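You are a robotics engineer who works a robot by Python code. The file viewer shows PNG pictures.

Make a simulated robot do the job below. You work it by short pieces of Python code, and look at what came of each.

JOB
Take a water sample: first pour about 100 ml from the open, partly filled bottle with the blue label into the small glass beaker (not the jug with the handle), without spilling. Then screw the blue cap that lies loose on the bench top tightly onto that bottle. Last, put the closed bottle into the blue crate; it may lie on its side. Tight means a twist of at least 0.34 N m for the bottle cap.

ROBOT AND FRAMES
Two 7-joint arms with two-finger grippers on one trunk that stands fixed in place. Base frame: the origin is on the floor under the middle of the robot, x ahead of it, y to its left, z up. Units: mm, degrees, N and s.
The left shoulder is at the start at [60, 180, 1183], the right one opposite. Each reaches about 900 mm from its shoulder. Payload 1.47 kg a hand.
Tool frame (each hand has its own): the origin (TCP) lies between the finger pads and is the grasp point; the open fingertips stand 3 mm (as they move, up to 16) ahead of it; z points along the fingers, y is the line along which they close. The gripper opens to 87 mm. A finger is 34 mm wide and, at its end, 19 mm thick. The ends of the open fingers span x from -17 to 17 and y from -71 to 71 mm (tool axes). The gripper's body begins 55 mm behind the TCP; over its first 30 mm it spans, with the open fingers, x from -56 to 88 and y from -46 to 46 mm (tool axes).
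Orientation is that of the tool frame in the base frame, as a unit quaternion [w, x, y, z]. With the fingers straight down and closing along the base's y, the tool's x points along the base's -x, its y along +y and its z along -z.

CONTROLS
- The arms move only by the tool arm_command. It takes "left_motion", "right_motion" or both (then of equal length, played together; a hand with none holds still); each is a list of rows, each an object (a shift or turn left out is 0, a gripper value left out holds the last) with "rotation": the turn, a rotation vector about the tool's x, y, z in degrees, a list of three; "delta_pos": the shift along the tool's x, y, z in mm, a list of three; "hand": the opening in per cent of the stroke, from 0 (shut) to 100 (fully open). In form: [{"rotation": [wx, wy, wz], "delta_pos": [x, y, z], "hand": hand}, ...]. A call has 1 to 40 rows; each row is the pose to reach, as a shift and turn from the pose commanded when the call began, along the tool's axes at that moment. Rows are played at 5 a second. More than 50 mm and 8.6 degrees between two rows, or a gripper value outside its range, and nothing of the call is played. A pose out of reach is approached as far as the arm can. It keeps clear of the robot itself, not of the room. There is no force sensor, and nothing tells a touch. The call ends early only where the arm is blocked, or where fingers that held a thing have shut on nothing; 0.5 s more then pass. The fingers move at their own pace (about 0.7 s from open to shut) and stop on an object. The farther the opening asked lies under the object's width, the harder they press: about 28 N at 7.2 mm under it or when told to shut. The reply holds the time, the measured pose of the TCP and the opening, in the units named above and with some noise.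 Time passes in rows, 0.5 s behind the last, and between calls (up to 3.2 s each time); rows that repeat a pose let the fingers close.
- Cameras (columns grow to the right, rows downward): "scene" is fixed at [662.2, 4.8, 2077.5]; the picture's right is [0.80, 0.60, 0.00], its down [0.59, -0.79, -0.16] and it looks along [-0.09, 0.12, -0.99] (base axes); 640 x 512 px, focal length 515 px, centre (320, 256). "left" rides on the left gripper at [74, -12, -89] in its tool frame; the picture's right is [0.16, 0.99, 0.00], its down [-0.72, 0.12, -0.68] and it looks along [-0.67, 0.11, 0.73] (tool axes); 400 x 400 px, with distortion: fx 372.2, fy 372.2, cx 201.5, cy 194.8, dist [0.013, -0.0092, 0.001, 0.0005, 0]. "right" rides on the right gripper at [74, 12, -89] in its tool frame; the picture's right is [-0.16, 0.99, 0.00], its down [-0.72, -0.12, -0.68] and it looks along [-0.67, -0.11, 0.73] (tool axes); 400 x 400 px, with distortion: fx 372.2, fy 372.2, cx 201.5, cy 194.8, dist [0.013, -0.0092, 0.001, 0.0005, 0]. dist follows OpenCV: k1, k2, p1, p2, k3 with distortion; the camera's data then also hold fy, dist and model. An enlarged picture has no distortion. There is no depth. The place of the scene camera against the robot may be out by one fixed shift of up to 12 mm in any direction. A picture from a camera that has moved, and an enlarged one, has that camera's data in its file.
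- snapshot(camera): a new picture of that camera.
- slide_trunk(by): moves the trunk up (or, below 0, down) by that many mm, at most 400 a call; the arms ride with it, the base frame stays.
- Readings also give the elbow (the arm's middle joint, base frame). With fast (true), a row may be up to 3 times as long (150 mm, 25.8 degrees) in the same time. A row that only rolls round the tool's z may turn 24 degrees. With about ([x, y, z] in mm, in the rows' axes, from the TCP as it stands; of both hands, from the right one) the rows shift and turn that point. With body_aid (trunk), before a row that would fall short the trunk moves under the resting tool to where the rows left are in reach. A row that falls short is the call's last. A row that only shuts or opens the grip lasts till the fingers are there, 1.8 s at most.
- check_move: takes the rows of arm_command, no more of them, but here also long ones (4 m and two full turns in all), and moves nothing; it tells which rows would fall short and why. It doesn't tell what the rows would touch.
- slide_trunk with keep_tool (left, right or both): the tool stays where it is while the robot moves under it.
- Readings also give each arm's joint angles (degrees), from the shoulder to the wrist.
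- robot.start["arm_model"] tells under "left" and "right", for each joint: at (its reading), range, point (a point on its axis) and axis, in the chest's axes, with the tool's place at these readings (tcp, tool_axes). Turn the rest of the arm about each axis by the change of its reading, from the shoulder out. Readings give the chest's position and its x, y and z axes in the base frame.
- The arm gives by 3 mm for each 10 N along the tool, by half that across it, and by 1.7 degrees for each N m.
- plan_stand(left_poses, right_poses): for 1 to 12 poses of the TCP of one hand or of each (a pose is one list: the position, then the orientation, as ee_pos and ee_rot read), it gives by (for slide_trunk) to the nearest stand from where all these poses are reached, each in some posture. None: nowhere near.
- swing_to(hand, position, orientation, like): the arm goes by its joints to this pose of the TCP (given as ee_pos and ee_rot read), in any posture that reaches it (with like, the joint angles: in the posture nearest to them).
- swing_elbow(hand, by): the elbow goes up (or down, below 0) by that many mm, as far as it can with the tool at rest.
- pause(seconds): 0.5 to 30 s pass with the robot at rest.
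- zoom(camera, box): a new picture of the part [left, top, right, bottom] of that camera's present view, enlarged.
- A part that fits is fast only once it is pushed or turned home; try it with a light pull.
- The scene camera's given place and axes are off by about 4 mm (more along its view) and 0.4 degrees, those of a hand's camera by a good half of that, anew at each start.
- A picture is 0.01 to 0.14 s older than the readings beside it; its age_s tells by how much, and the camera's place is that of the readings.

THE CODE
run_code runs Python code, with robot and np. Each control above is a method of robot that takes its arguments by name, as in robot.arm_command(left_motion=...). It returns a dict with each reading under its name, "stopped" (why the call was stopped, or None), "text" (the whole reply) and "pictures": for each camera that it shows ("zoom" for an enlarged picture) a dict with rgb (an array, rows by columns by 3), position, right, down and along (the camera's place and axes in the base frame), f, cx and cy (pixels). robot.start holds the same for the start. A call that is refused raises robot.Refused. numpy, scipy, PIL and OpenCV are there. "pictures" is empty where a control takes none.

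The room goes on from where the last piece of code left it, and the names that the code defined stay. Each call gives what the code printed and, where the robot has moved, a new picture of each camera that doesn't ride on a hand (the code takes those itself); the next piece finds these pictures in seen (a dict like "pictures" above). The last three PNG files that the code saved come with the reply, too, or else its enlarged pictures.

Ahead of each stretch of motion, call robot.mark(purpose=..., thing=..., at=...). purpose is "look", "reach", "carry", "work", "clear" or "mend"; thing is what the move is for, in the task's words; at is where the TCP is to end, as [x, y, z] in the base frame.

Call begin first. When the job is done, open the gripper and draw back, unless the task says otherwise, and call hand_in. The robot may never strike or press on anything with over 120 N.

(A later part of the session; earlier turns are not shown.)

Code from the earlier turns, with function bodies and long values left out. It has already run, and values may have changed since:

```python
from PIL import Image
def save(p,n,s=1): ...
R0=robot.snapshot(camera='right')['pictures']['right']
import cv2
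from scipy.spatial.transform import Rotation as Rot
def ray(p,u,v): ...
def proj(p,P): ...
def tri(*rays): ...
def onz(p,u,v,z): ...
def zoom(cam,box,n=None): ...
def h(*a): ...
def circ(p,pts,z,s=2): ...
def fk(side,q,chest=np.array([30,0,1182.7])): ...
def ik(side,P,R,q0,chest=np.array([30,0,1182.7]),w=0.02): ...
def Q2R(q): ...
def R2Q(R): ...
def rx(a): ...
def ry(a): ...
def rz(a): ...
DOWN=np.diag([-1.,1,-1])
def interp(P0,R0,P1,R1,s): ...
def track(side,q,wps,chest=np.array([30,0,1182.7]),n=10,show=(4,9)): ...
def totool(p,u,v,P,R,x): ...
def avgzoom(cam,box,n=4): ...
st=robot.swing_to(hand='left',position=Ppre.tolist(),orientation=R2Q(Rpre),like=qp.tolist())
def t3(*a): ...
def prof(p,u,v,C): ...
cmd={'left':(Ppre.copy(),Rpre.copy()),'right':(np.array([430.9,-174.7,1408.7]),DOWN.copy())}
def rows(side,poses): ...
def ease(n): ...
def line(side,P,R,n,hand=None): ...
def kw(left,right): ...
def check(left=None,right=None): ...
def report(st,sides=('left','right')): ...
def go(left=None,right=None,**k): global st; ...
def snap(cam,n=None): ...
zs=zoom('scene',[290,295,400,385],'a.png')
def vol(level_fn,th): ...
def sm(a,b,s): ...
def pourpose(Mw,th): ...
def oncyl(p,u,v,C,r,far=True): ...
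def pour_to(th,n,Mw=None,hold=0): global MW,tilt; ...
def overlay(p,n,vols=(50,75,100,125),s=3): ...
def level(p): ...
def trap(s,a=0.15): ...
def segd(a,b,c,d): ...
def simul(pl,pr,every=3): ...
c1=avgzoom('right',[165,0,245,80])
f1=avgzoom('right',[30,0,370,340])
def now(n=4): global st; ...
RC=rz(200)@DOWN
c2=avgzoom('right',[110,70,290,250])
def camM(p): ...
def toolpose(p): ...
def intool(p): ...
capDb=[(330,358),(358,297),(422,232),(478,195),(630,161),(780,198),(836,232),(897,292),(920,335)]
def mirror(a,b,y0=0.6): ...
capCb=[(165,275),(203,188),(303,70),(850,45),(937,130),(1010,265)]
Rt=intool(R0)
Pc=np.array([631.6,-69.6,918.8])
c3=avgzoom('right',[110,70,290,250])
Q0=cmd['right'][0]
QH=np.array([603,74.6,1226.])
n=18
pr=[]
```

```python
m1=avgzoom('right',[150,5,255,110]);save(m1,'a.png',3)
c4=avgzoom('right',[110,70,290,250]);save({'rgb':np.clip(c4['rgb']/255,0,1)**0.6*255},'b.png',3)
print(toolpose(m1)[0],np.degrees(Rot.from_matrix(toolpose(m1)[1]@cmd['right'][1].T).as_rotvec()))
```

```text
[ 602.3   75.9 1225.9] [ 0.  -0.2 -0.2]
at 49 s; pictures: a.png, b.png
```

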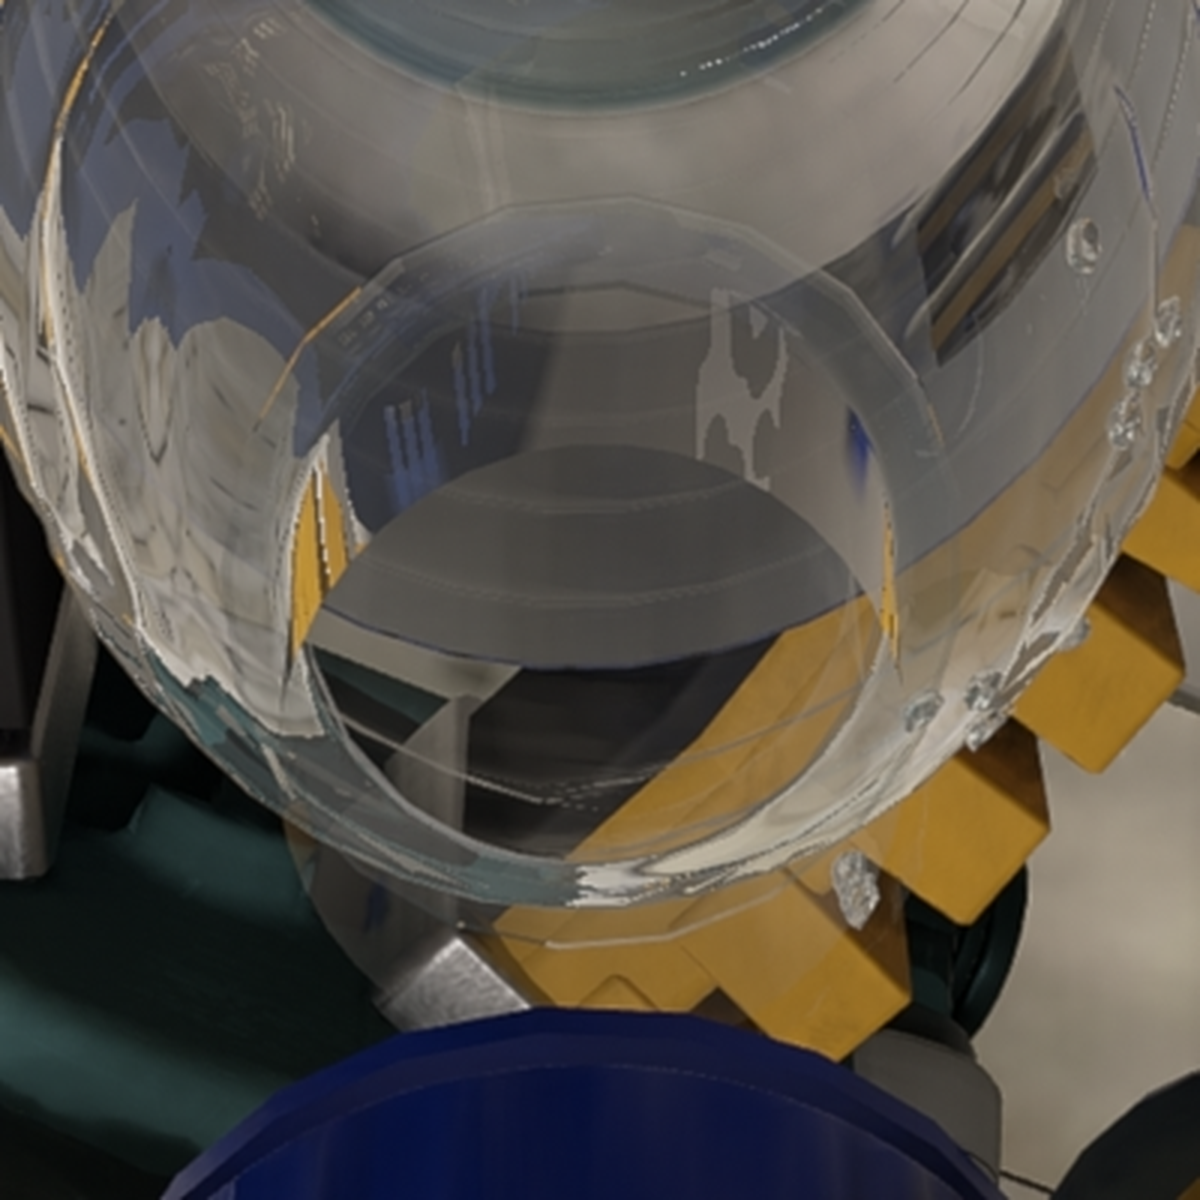

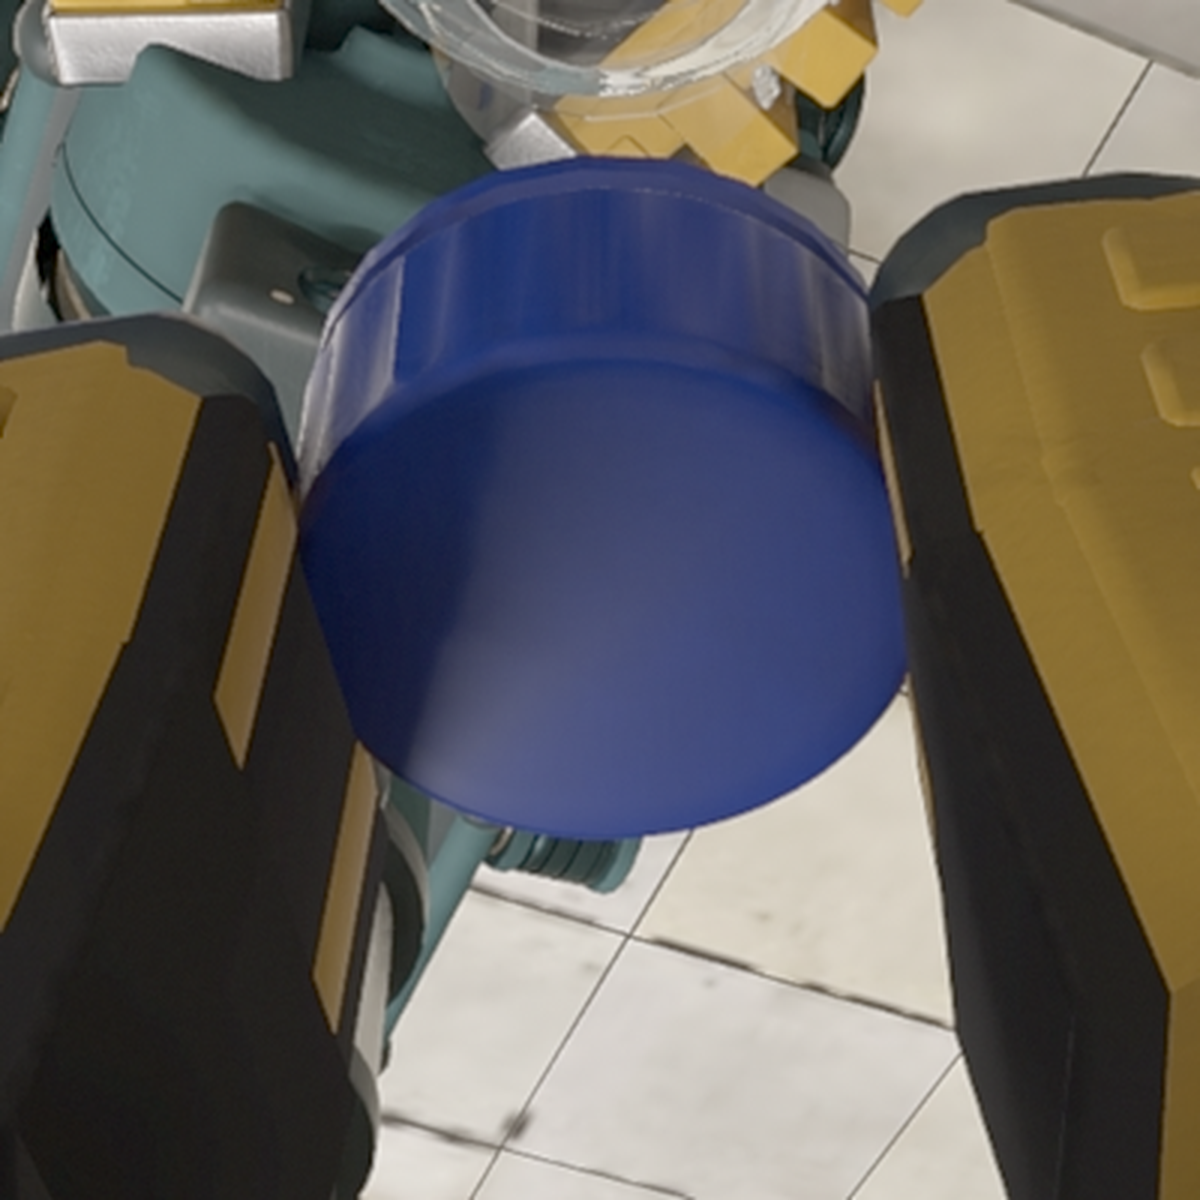

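```python
np.set_printoptions(precision=2,suppress=True)
fl=[(262,415),(302,335),(360,283),(480,213),(630,195),(760,228),(860,300),(930,405),(550,945),(680,935),(462,925)]
rim=[(600,443),(360,552),(430,490),(770,492),(860,590)]
mt=intool(m1)
for z in (1130,1133,1136): print('flange',z,circ(m1,fl,z,3),circ(mt,fl,1225.9-z,3))
for z in (1146,1149,1152): print('rim',z,circ(m1,rim+[(283,800),(310,895)],z,3),circ(mt,rim+[(283,800),(310,895)],1225.9-z,3))
ct=intool(c4)
for z in (18,19.2,20.5): print('cap bottom',z,circ(ct,[(332,330),(402,259),(480,212),(600,188),(720,205),(805,248),(866,310)],z,3))
def drawc(p,n,cs_,s=3,g=1):
    im=cv2.resize((np.clip(np.array(p['rgb'])/255,0,1)**g*255).astype(np.uint8),None,fx=s,fy=s,interpolation=cv2.INTER_CUBIC)
    a=np.radians(np.arange(0,360,10))
    for (x,y,z,r),col in zip(cs_,[(255,0,0),(0,255,0),(255,255,0),(0,255,255)]):
        for u,w in proj(p,np.c_[x+r*np.cos(a),y+r*np.sin(a),np.full(len(a),z)]): cv2.circle(im,(int(u*s+1),int(w*s+1)),2,col,-1)
    Image.fromarray(im).save(n)
x,y,r=circ(m1,fl,1134,3)[0]
drawc(m1,'a.png',[(x,y,1134,r),(x,y,1150.3,12.7)])
```

```text
flange 1130 (array([600.41,  74.17,  16.73]), 0.32) (array([-2.82,  0.27, 16.75]), 0.33)
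flange 1133 (array([601.55,  74.65,  16.46]), 0.31) (array([-1.58,  0.46, 16.48]), 0.32)
flange 1136 (array([602.69,  75.14,  16.18]), 0.31) (array([-0.35,  0.65, 16.21]), 0.32)
rim 1146 (array([599.75,  74.04,  13.21]), 0.18) (array([-3.4 ,  0.05, 13.22]), 0.18)
rim 1149 (array([601.01,  74.57,  12.97]), 0.18) (array([-2.04,  0.27, 12.98]), 0.18)
rim 1152 (array([602.27,  75.11,  12.74]), 0.17) (array([-0.68,  0.48, 12.75]), 0.18)
cap bottom 18 (array([ 0.67,  0.4 , 15.76]), 0.16)
cap bottom 19.2 (array([-0.14,  0.27, 15.94]), 0.16)
cap bottom 20.5 (array([-1.02,  0.13, 16.13]), 0.16)
at 49 s; pictures: a.png
```

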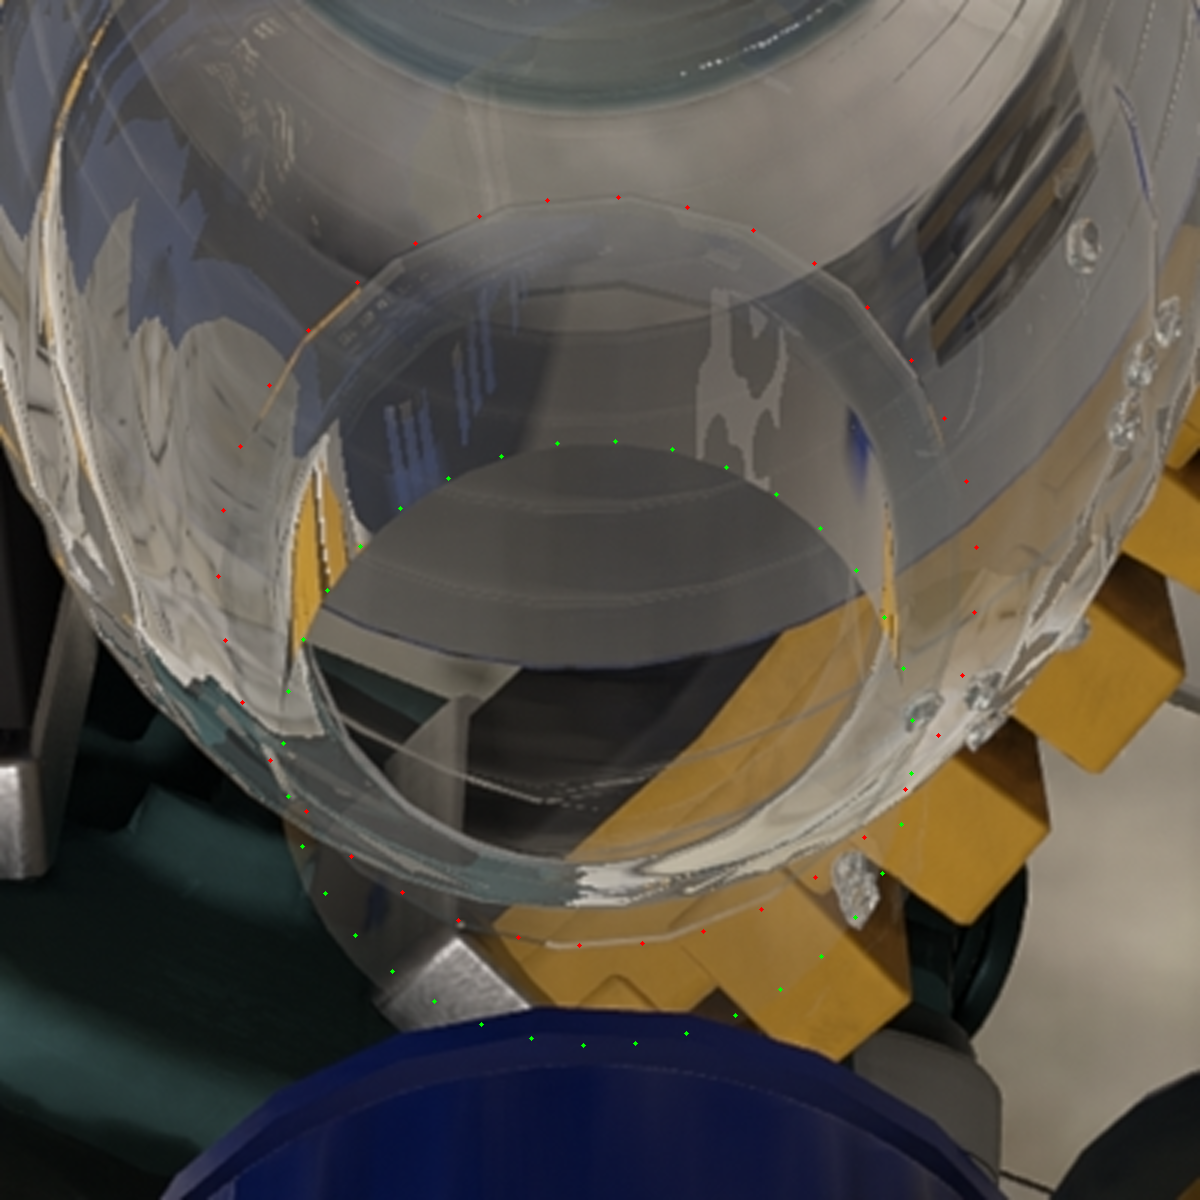

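```python
np.set_printoptions(precision=1,suppress=True)
RS=cmd['right'][1]
go(right=line('right',[602.4,74.1,1173],RS,6))
m2=avgzoom('right',[140,50,265,175]);print(toolpose(m2)[0])
drawc(m2,'a.png',[(601.9,74.8,1134,16.35)],g=0.8)
```

```text
t 50.6 stopped None chest [30.2, 0.4, 1182.8]
left [ 594.    75.4 1024.6] err [ 2.   0.4 -0.9] rot err [-0.0, -0.08, -0.16] open 58.8 q [-17.0, 59.9, -9.9, 125.3, 11.7, -93.1, -10.6] elbow [380.4, 145.3, 1354.6]
right [ 602.8   75.4 1172.7] err [ 0.4  1.3 -0.3] rot err [0.14, -0.08, -0.2] open 19.0 q [-10.3, 55.4, 37.0, 66.7, -46.0, 82.9, -161.3] elbow [369.1, -166.3, 1380.6]
[ 602.8   74.5 1171.1]
at 51 s; pictures: scene, a.png
```

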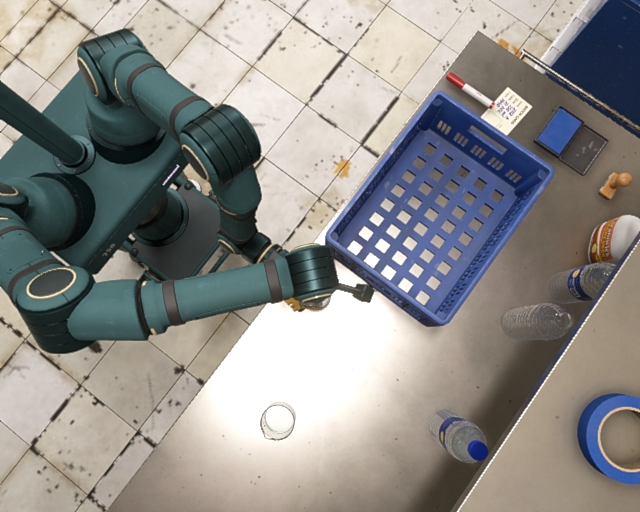

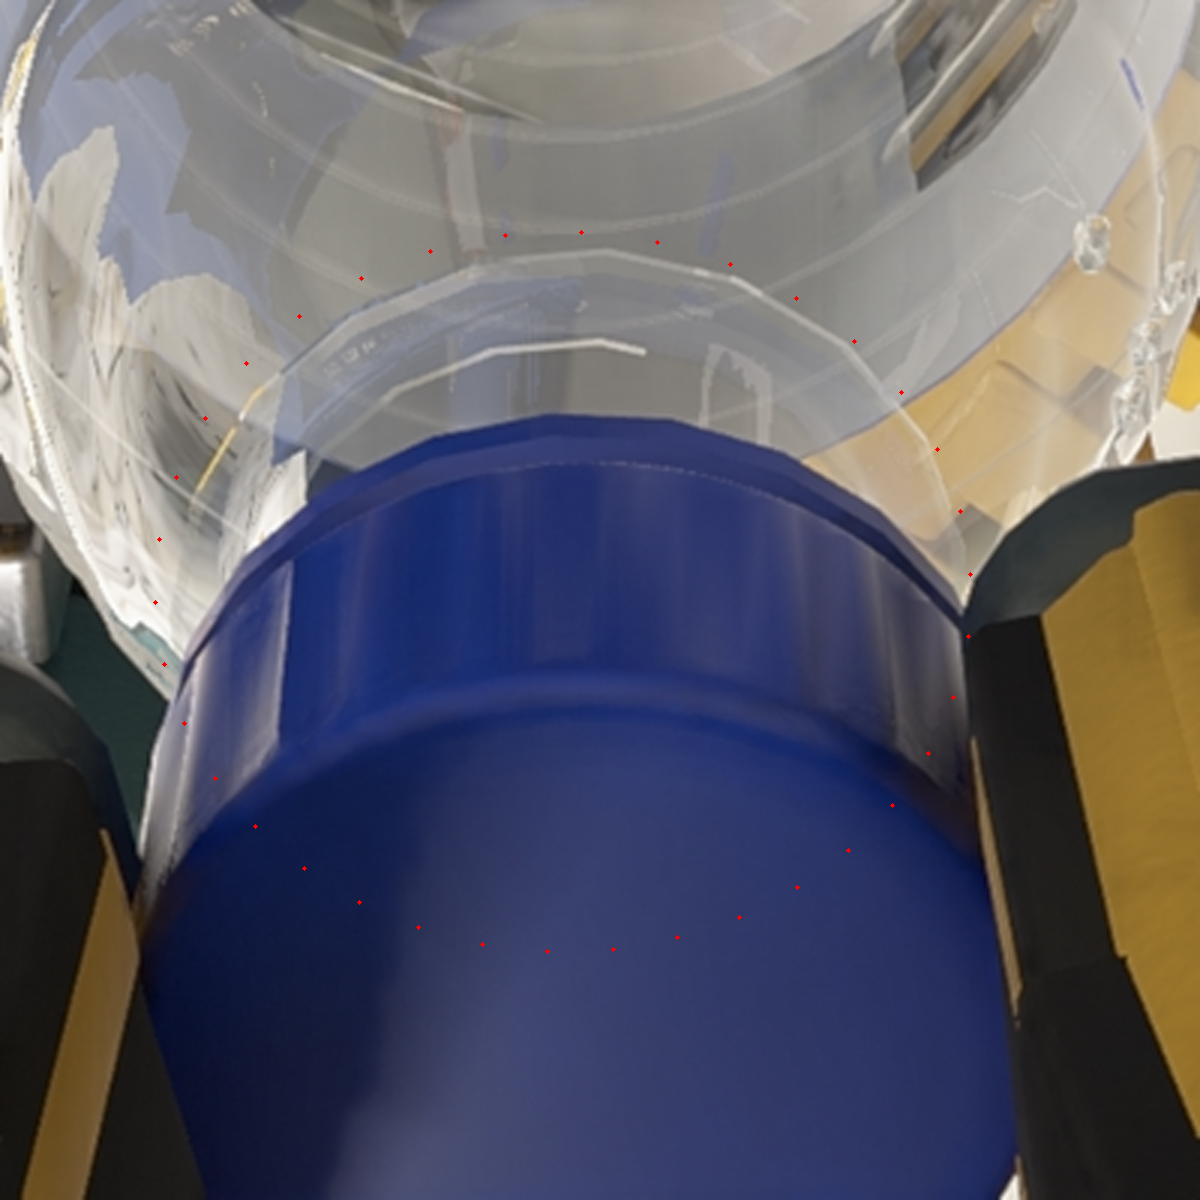

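```python
fl2=[(195,495),(245,410),(350,315),(478,264),(607,249),(735,276),(850,345),(925,445),(965,555)]
np.set_printoptions(precision=2,suppress=True)
for z in (1132,1134,1136,1138): print(z,circ(m2,fl2,z,3),circ(intool(m2),fl2,1171.1-z,3),circ(m1,fl[:8],z,3))
np.set_printoptions(precision=1,suppress=True)
```

```text
1132 (array([600.89,  73.87,  16.03]), 0.15) (array([-2.  , -0.55, 16.03]), 0.15) (array([601.92,  74.81,  15.92]), 0.17)
1134 (array([601.99,  74.32,  15.78]), 0.15) (array([-0.83, -0.35, 15.78]), 0.15) (array([602.68,  75.13,  15.75]), 0.17)
1136 (array([603.09,  74.76,  15.53]), 0.14) (array([ 0.35, -0.15, 15.53]), 0.14) (array([603.43,  75.45,  15.57]), 0.17)
1138 (array([604.19,  75.21,  15.28]), 0.14) (array([ 1.52,  0.05, 15.28]), 0.14) (array([604.18,  75.77,  15.4 ]), 0.17)
at 51 s; pictures: none, as the robot has not moved
```

```python
go(right=line('right',[601.8,74.0,1160],RS,5))
m3=avgzoom('right',[110,70,290,250]);print(toolpose(m3)[0])
save({'rgb':np.clip(m3['rgb']/255,0,1)**0.6*255},'a.png',3)
```

```text
t 52.0 stopped None chest [29.5, 0.4, 1182.9]
left [ 592.    75.2 1024.1] err [ 0.   0.2 -1.4] rot err [0.24, -0.32, -0.24] open 58.8 q [-17.0, 60.2, -10.0, 125.2, 11.7, -93.4, -10.7] elbow [380.5, 146.5, 1351.8]
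right [ 601.2   75.2 1168.3] err [-0.6  1.2  8.3] rot err [0.09, -0.33, -0.06] open 22.2 q [-9.9, 55.2, 36.9, 67.9, -46.2, 81.6, -161.0] elbow [366.2, -171.4, 1383.3]
[ 600.2   75.9 1166.6]
at 52 s; pictures: scene, a.png
```

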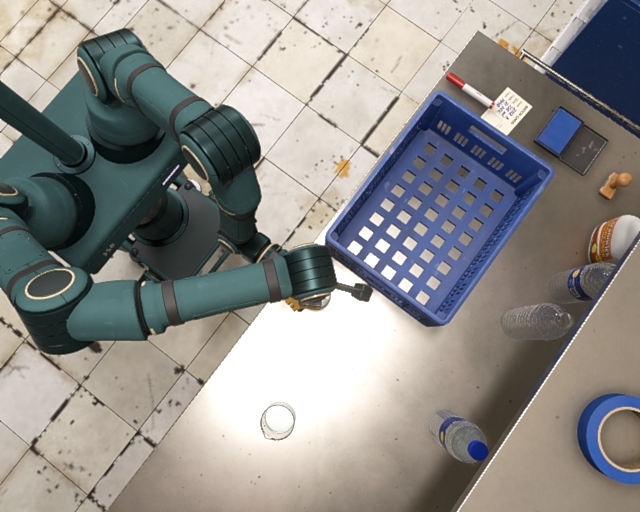

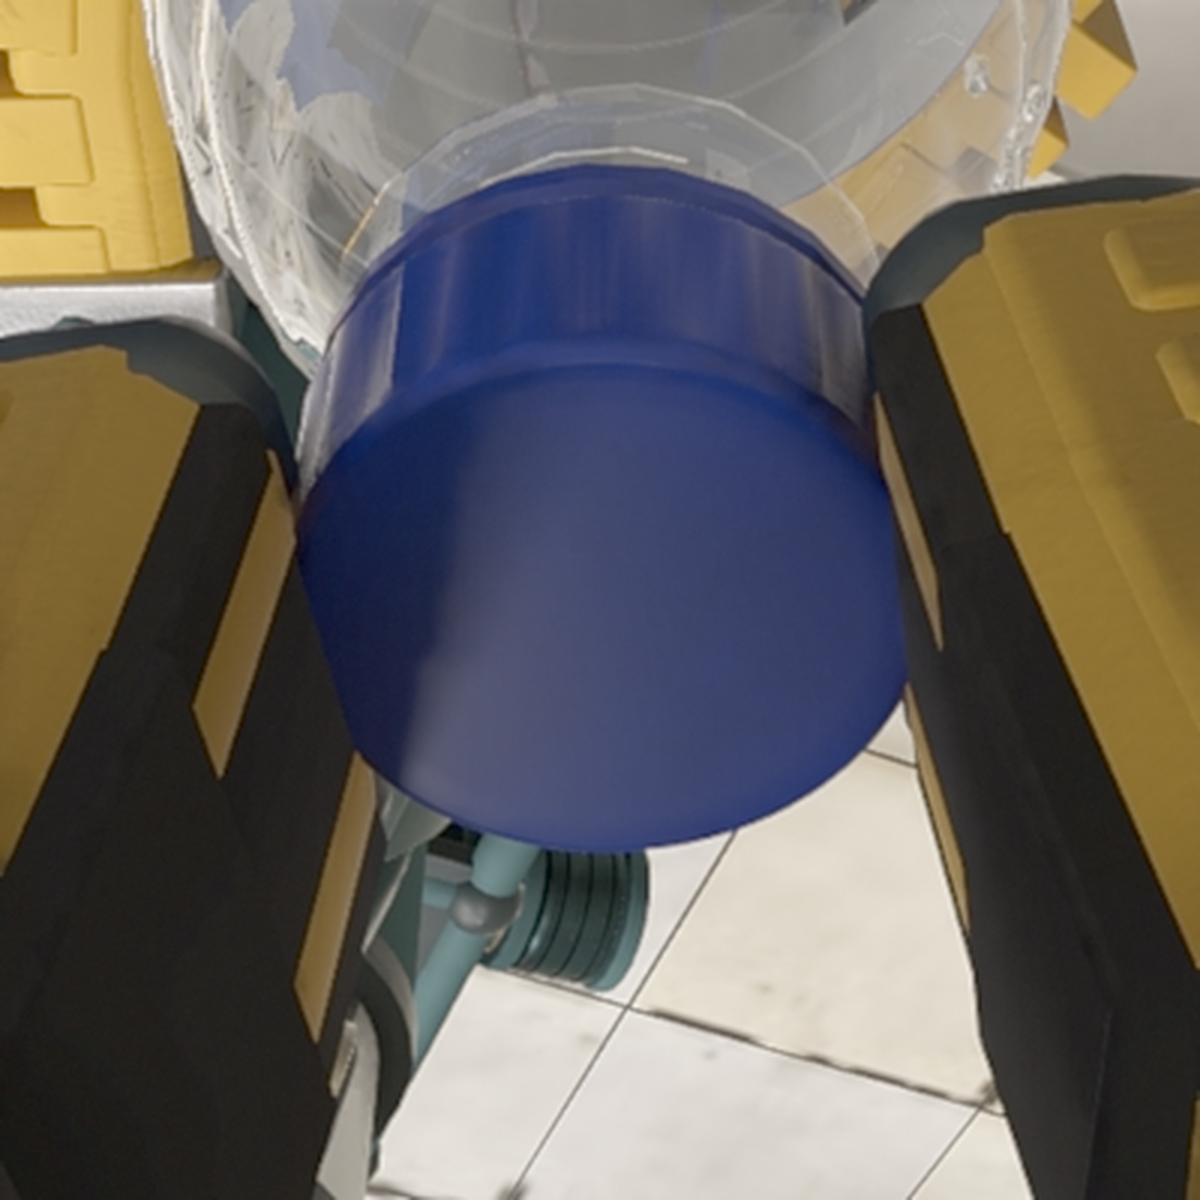

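```python
m4=avgzoom('right',[140,50,265,175]);print(toolpose(m4)[0])
save({'rgb':np.clip(m4['rgb']/255,0,1)**0.9*255},'a.png',3)
np.set_printoptions(precision=2,suppress=True)
fl3=[(345,252),(381,195),(455,127),(545,93),(636,82),(727,102),(808,152),(860,220)]
for z in (30,32,34,36): print(z,circ(intool(m3),fl3,z,3))
for z in (18,18.6,19.2): print('cap bottom',z,circ(intool(m3),[(330,338),(401,264),(478,219),(600,195),(720,212),(803,256),(864,318)],z,3))
np.set_printoptions(precision=1,suppress=True)
```

```text
[ 600.2   75.9 1166.6]
30 (array([ 0.53,  0.61, 15.32]), 0.15)
32 (array([-0.69,  0.42, 15.57]), 0.15)
34 (array([-1.91,  0.23, 15.83]), 0.16)
36 (array([-3.14,  0.03, 16.09]), 0.16)
cap bottom 18 (array([ 0.4 ,  0.24, 15.71]), 0.12)
cap bottom 18.6 (array([-0.01,  0.17, 15.8 ]), 0.12)
cap bottom 19.2 (array([-0.42,  0.1 , 15.89]), 0.12)
at 52 s; pictures: a.png
```

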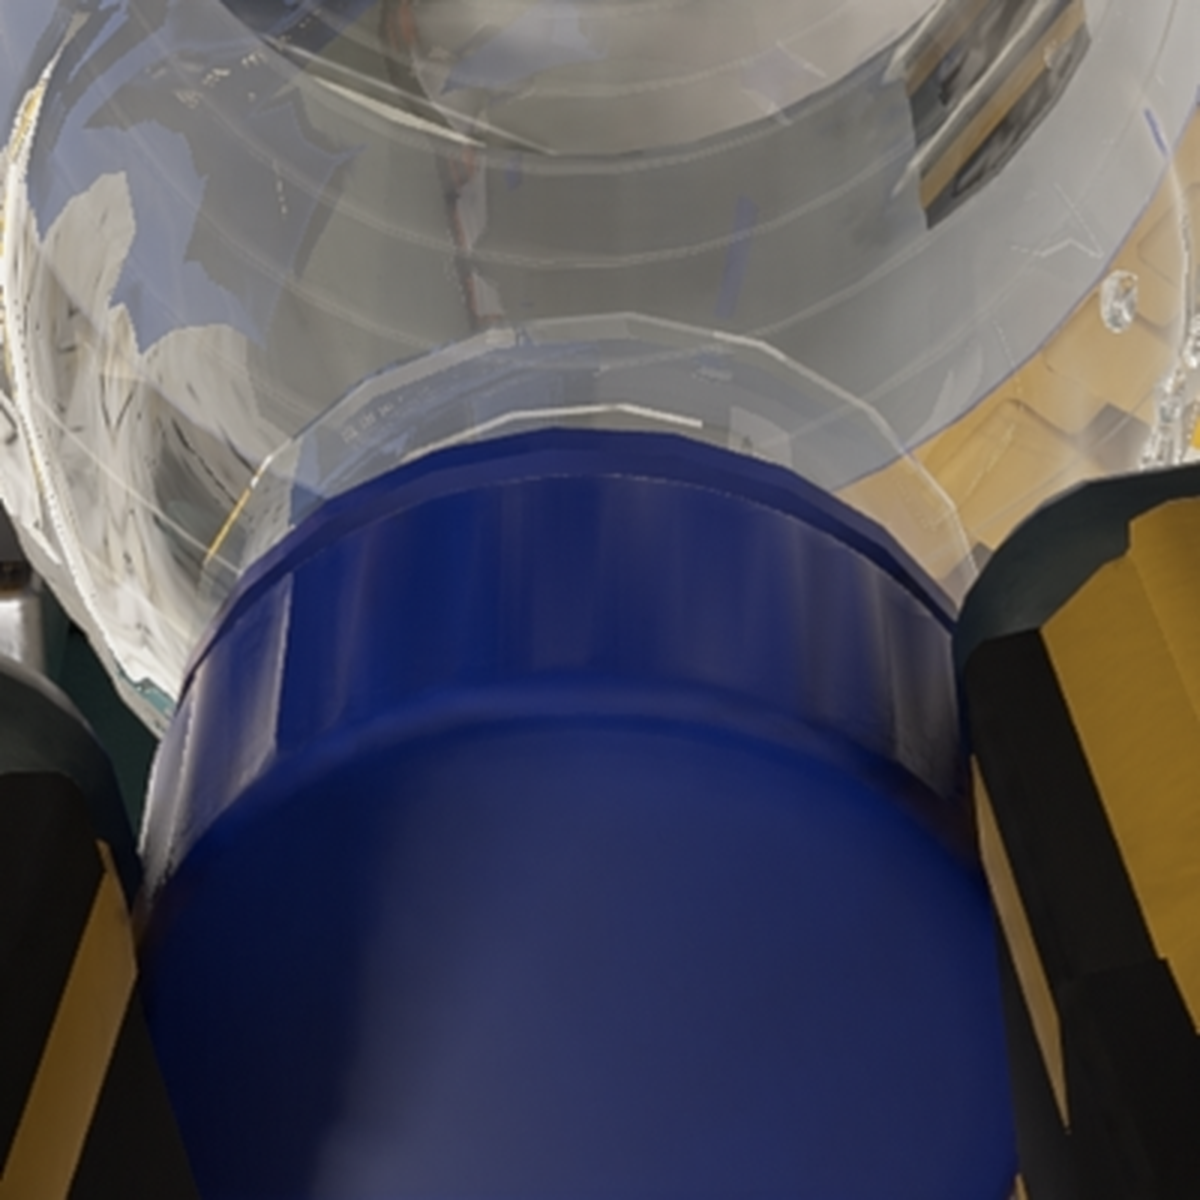

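```python
yaw=212.
def turn(to,n,P=None,hand=None,a=0.2):
    global yaw
    P=cmd['right'][0] if P is None else np.array(P,float)
    path=[(P,rz(yaw+(to-yaw)*trap(i/n,a))@DOWN,hand) for i in range(1,n+1)]
    go(right=path);yaw=to
def look(n='a.png',box=[110,70,290,250]):
    p=avgzoom('right',box);P,R=toolpose(p)
    print('cam pose',P,np.round(np.degrees(Rot.from_matrix(R@cmd['right'][1].T).as_rotvec()),2).tolist())
    save({'rgb':np.clip(p['rgb']/255,0,1)**0.6*255},n,3);return p
robot.mark(purpose='work',thing='screw the blue cap tight on the bottle',at=[601.8,74.3,1159])
turn(52,11,[601.8,74.2,1162.5])
m5=look()
```

```text
t 54.6 stopped None chest [29.9, 0.4, 1182.9]
left [ 592.4   75.6 1024. ] err [ 0.4  0.6 -1.5] rot err [-0.08, -0.16, -0.24] open 58.8 q [-16.9, 60.1, -10.0, 125.3, 11.6, -93.2, -10.5] elbow [379.4, 147.1, 1354.2]
right [ 599.7   74.8 1167.2] err [-2.1  0.6  4.7] rot err [0.25, -0.26, 0.31] open 21.6 q [-25.9, 50.3, 5.6, 67.9, -22.5, 73.3, -13.8] elbow [331.4, -123.7, 1423.5]
cam pose [ 601.6   74.9 1166.1] [0.3, -0.14, 0.01]
at 55 s; pictures: scene, a.png
```

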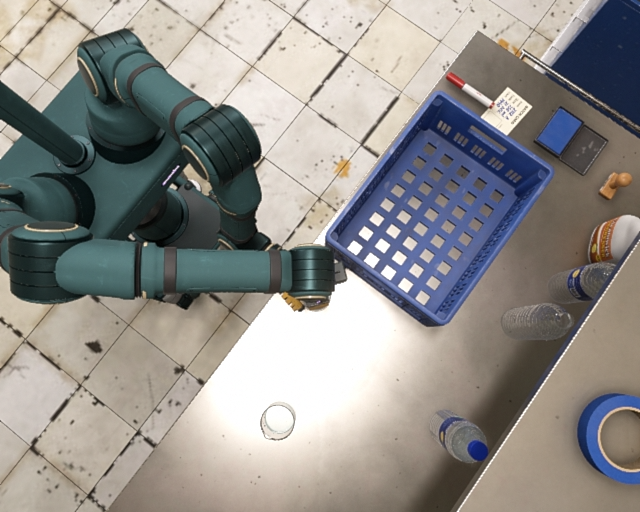

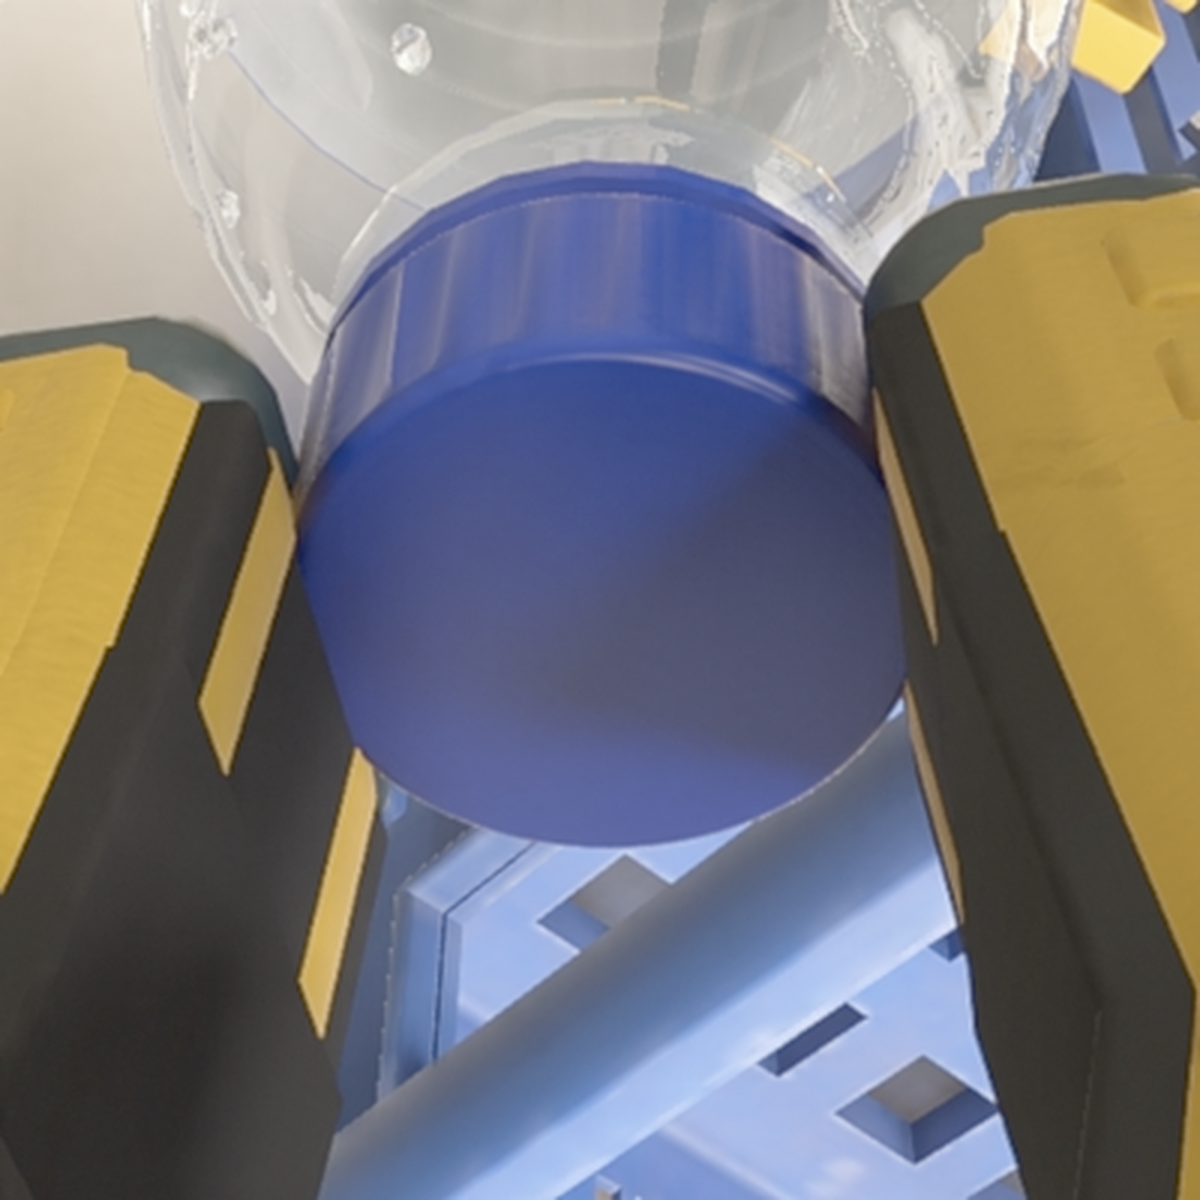

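```python
P=np.array([601.8,74.4,1162.0])
check(right=[(P,rz(52-170*trap(i/11,.2))@DOWN) for i in range(1,12)])
turn(-118,11,P)
m6=look()
```

```text
every row is in reach
t 57.1 stopped None chest [30.0, 0.5, 1182.6]
left [ 591.9   75.4 1024.2] err [-0.1  0.4 -1.3] rot err [0.16, -0.32, -0.16] open 58.8 q [-17.0, 60.1, -10.1, 125.4, 11.6, -93.4, -10.7] elbow [378.1, 144.6, 1353.6]
right [ 601.7   75.3 1165.1] err [-0.1  0.9  3.1] rot err [-0.14, -0.22, 0.01] open 20.4 q [-45.0, 53.7, -30.6, 68.0, 6.2, 70.9, 139.4] elbow [295.0, -51.4, 1433.9]
cam pose [ 600.9   75.  1165.2] [-0.07, -0.33, -0.17]
at 57 s; pictures: scene, a.png
```

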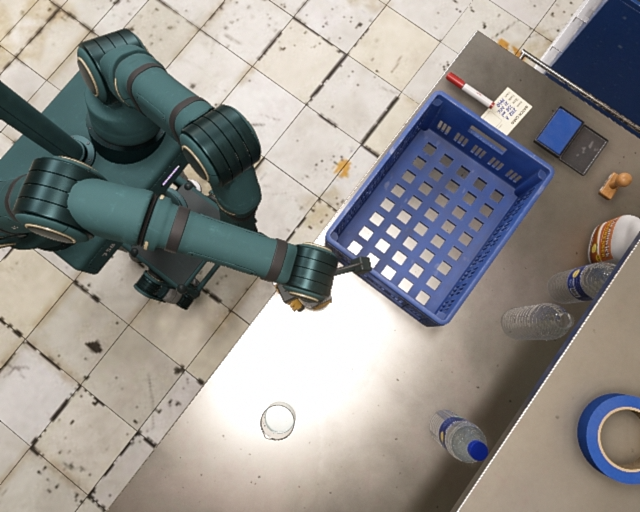

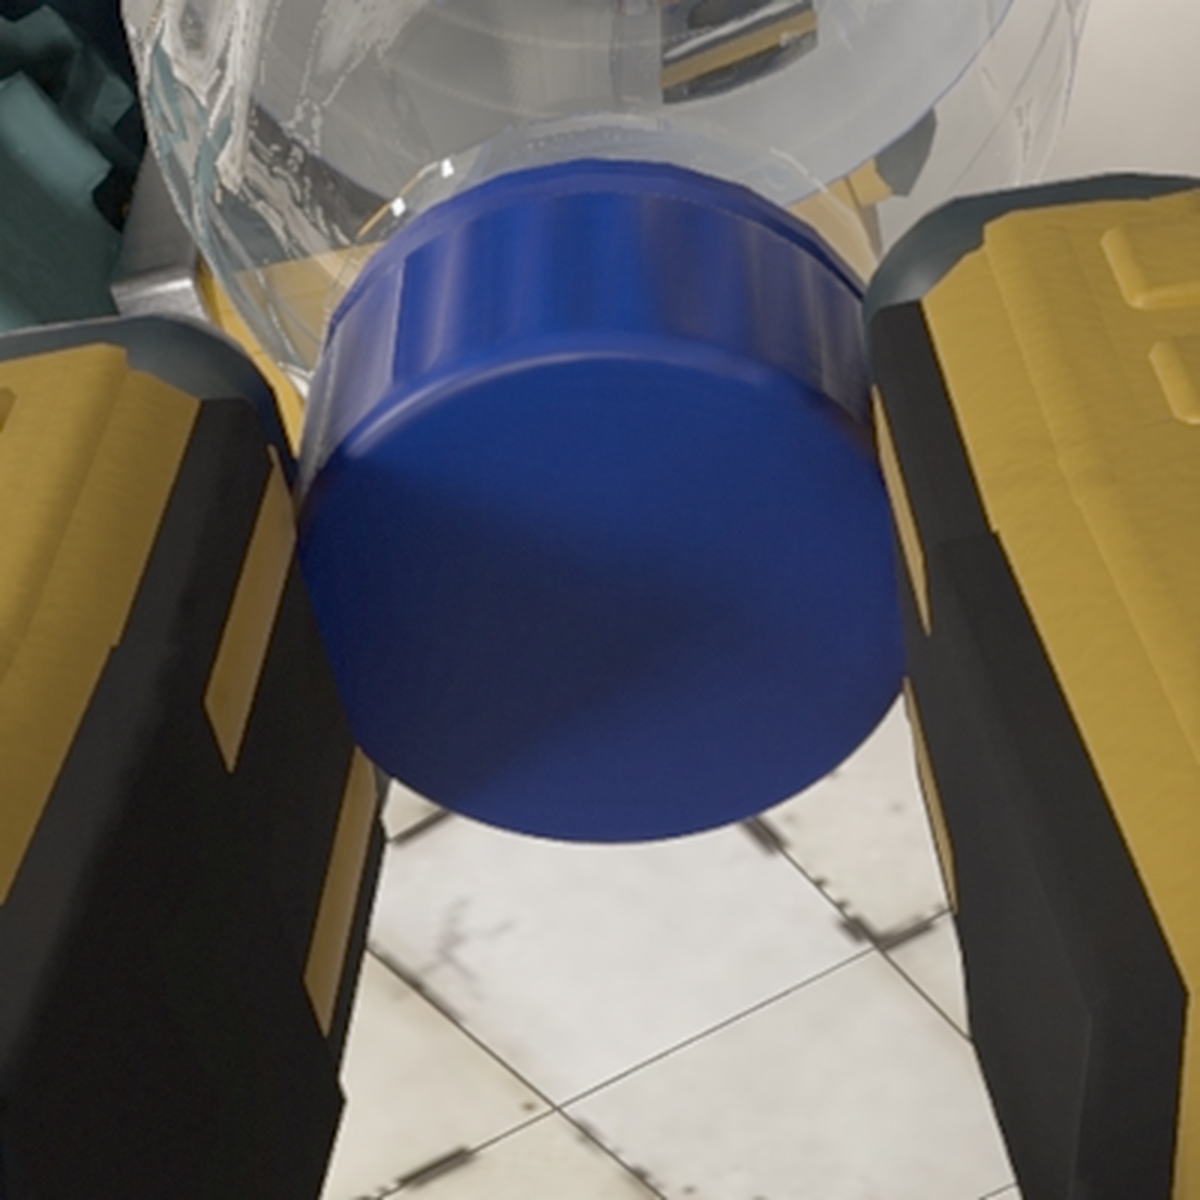

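```python
def rewind(to,P,n=18):
    global yaw
    P=np.array(P,float);R=cmd['right'][1]
    path=[(P,R,55),(P,R,55)]+[(P,rz(yaw+(to-yaw)*trap(i/n,.2))@DOWN,55) for i in range(1,n+1)]
    go(right=path);yaw=to
P=np.array([601.6,74.6,1163.8])
go(right=[(P,cmd['right'][1],55)])
if st['right_opening']>38:
    turn(210,18,P,55)
m7=look()
```

```text
t 57.8 stopped None chest [30.3, 0.5, 1182.5]
left [ 592.    75.5 1025.3] err [ 0.   0.5 -0.2] rot err [-0.08, -0.16, -0.08] open 58.8 q [-17.0, 59.9, -10.0, 125.3, 11.7, -93.1, -10.6] elbow [381.5, 147.4, 1354.1]
right [ 601.3   74.9 1163.9] err [-0.3  0.3  0.1] rot err [-0.14, -0.22, 0.01] open 49.7 q [-45.0, 53.9, -30.6, 68.2, 6.1, 70.7, 139.4] elbow [295.7, -46.3, 1431.9]
t 61.7 stopped None chest [30.2, 0.4, 1182.5]
left [ 591.7   75.2 1025. ] err [-0.3  0.2 -0.5] rot err [-0.0, -0.0, -0.16] open 58.8 q [-17.0, 59.9, -10.0, 125.3, 11.7, -93.1, -10.6] elbow [381.5, 147.4, 1354.1]
right [ 601.8   75.  1164.5] err [0.2 0.4 0.7] rot err [-0.05, -0.25, 0.02] open 49.7 q [-10.6, 55.1, 35.3, 68.0, -45.2, 81.0, -159.5] elbow [367.7, -167.2, 1382.4]
cam pose [ 602.3   76.6 1162.3] [-0.07, -0.31, -0.17]
at 62 s; pictures: scene, a.png
```

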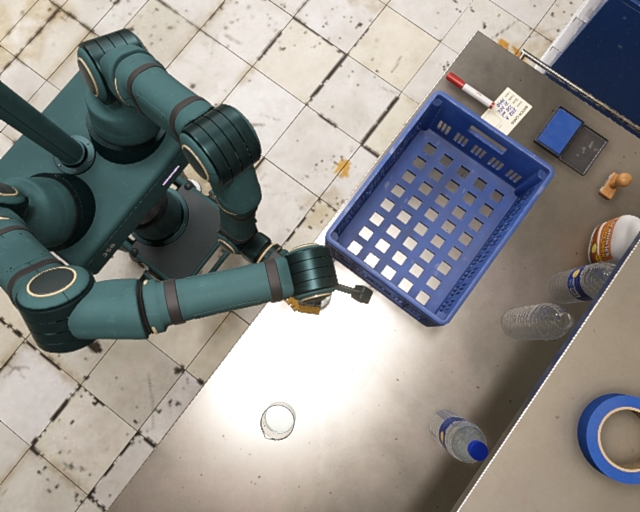

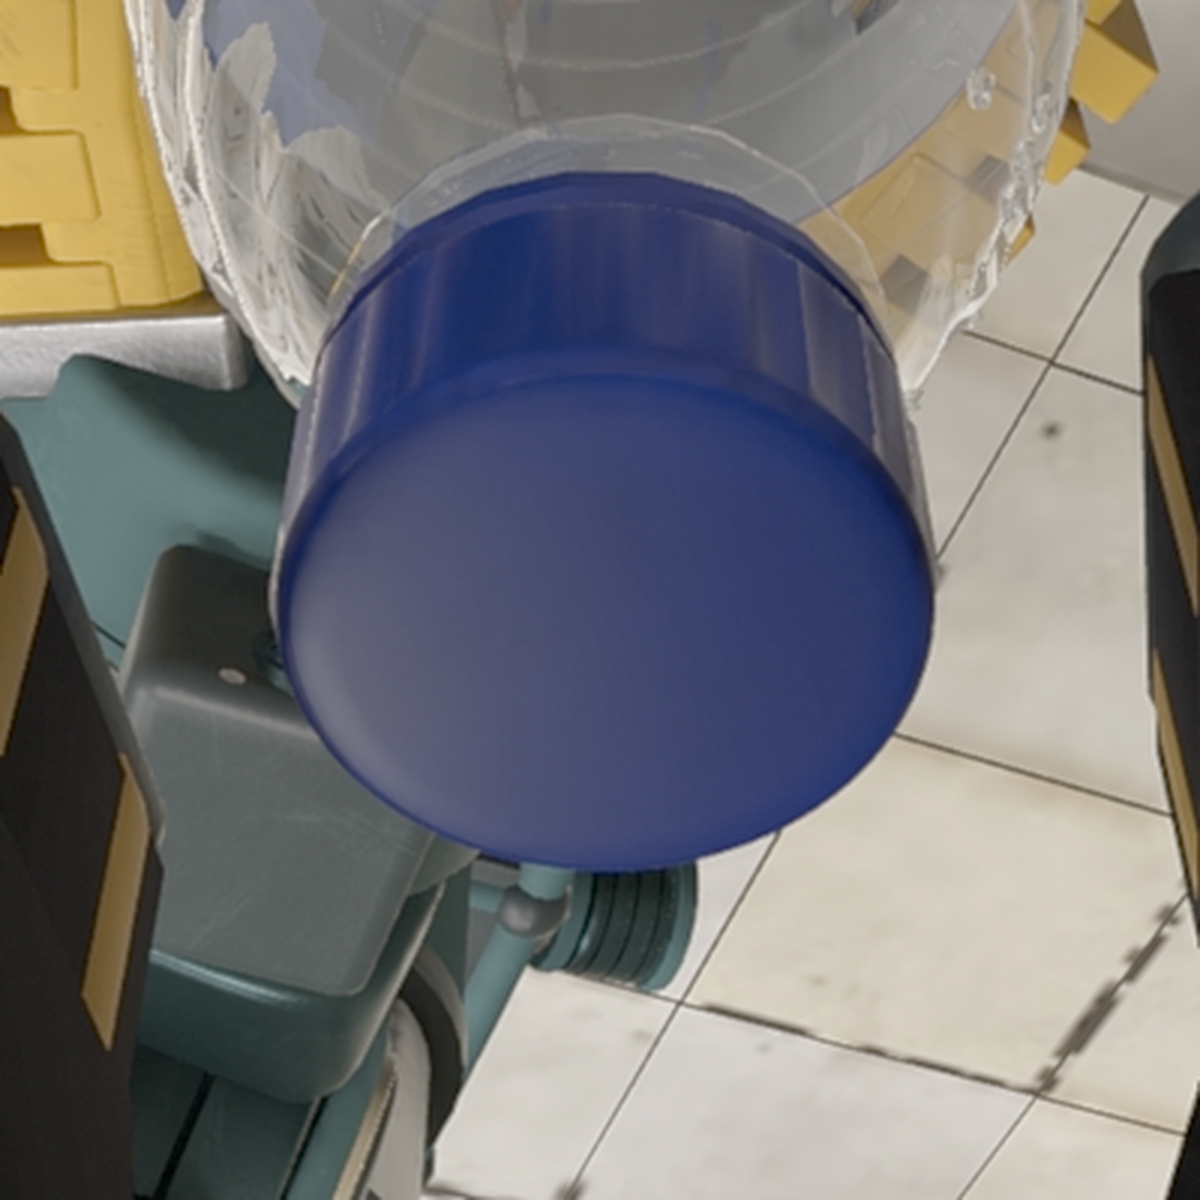

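```python
def lag(side='right'): return np.degrees(Rot.from_matrix(Q2R(st[side+'_ee_rot'])@cmd[side][1].T).as_rotvec())[2]
P=np.array([601.5,74.5,1163.8])
go(right=[(P,cmd['right'][1],0)])
g0=look('a.png')
for k,(to,z) in enumerate(((100,1162.5),(-10,1161.7),(-120,1160.9))):
    turn(to,8,[601.5,74.5,z],0)
    gk=look('b.png' if k==0 else 'c.png')
    if lag()>0.7 or st['stopped']: break
```

```text
t 62.7 stopped None chest [30.1, 0.6, 1182.5]
left [ 593.2   75.2 1024.2] err [ 1.2  0.2 -1.3] rot err [-0.08, 0.08, -0.08] open 58.8 q [-16.9, 59.9, -9.9, 125.4, 11.7, -93.0, -10.6] elbow [381.5, 147.4, 1354.1]
right [ 601.8   74.  1167.3] err [ 0.3 -0.5  3.5] rot err [0.01, -0.47, -0.09] open 19.7 q [-10.6, 54.8, 35.4, 68.1, -45.1, 80.9, -159.5] elbow [367.3, -166.6, 1381.0]
cam pose [ 601.1   74.7 1164.4] [0.18, -0.38, -0.15]
t 64.7 stopped None chest [30.1, 0.5, 1183.0]
left [ 591.7   75.1 1025.1] err [-0.3  0.1 -0.4] rot err [0.08, -0.16, -0.73] open 58.2 q [-16.9, 60.0, -10.3, 125.5, 10.7, -93.2, -10.4] elbow [381.5, 147.4, 1354.1]
right [ 601.8   75.8 1165.4] err [0.3 1.3 2.9] rot err [-0.22, -0.26, 0.87] open 19.2 q [-20.3, 51.6, 16.4, 67.6, -30.9, 75.8, -57.6] elbow [344.7, -136.4, 1409.7]
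cam pose [ 602.3   76.  1163.9] [-0.19, -0.08, 0.63]
at 65 s; pictures: scene, a.png, b.png
```

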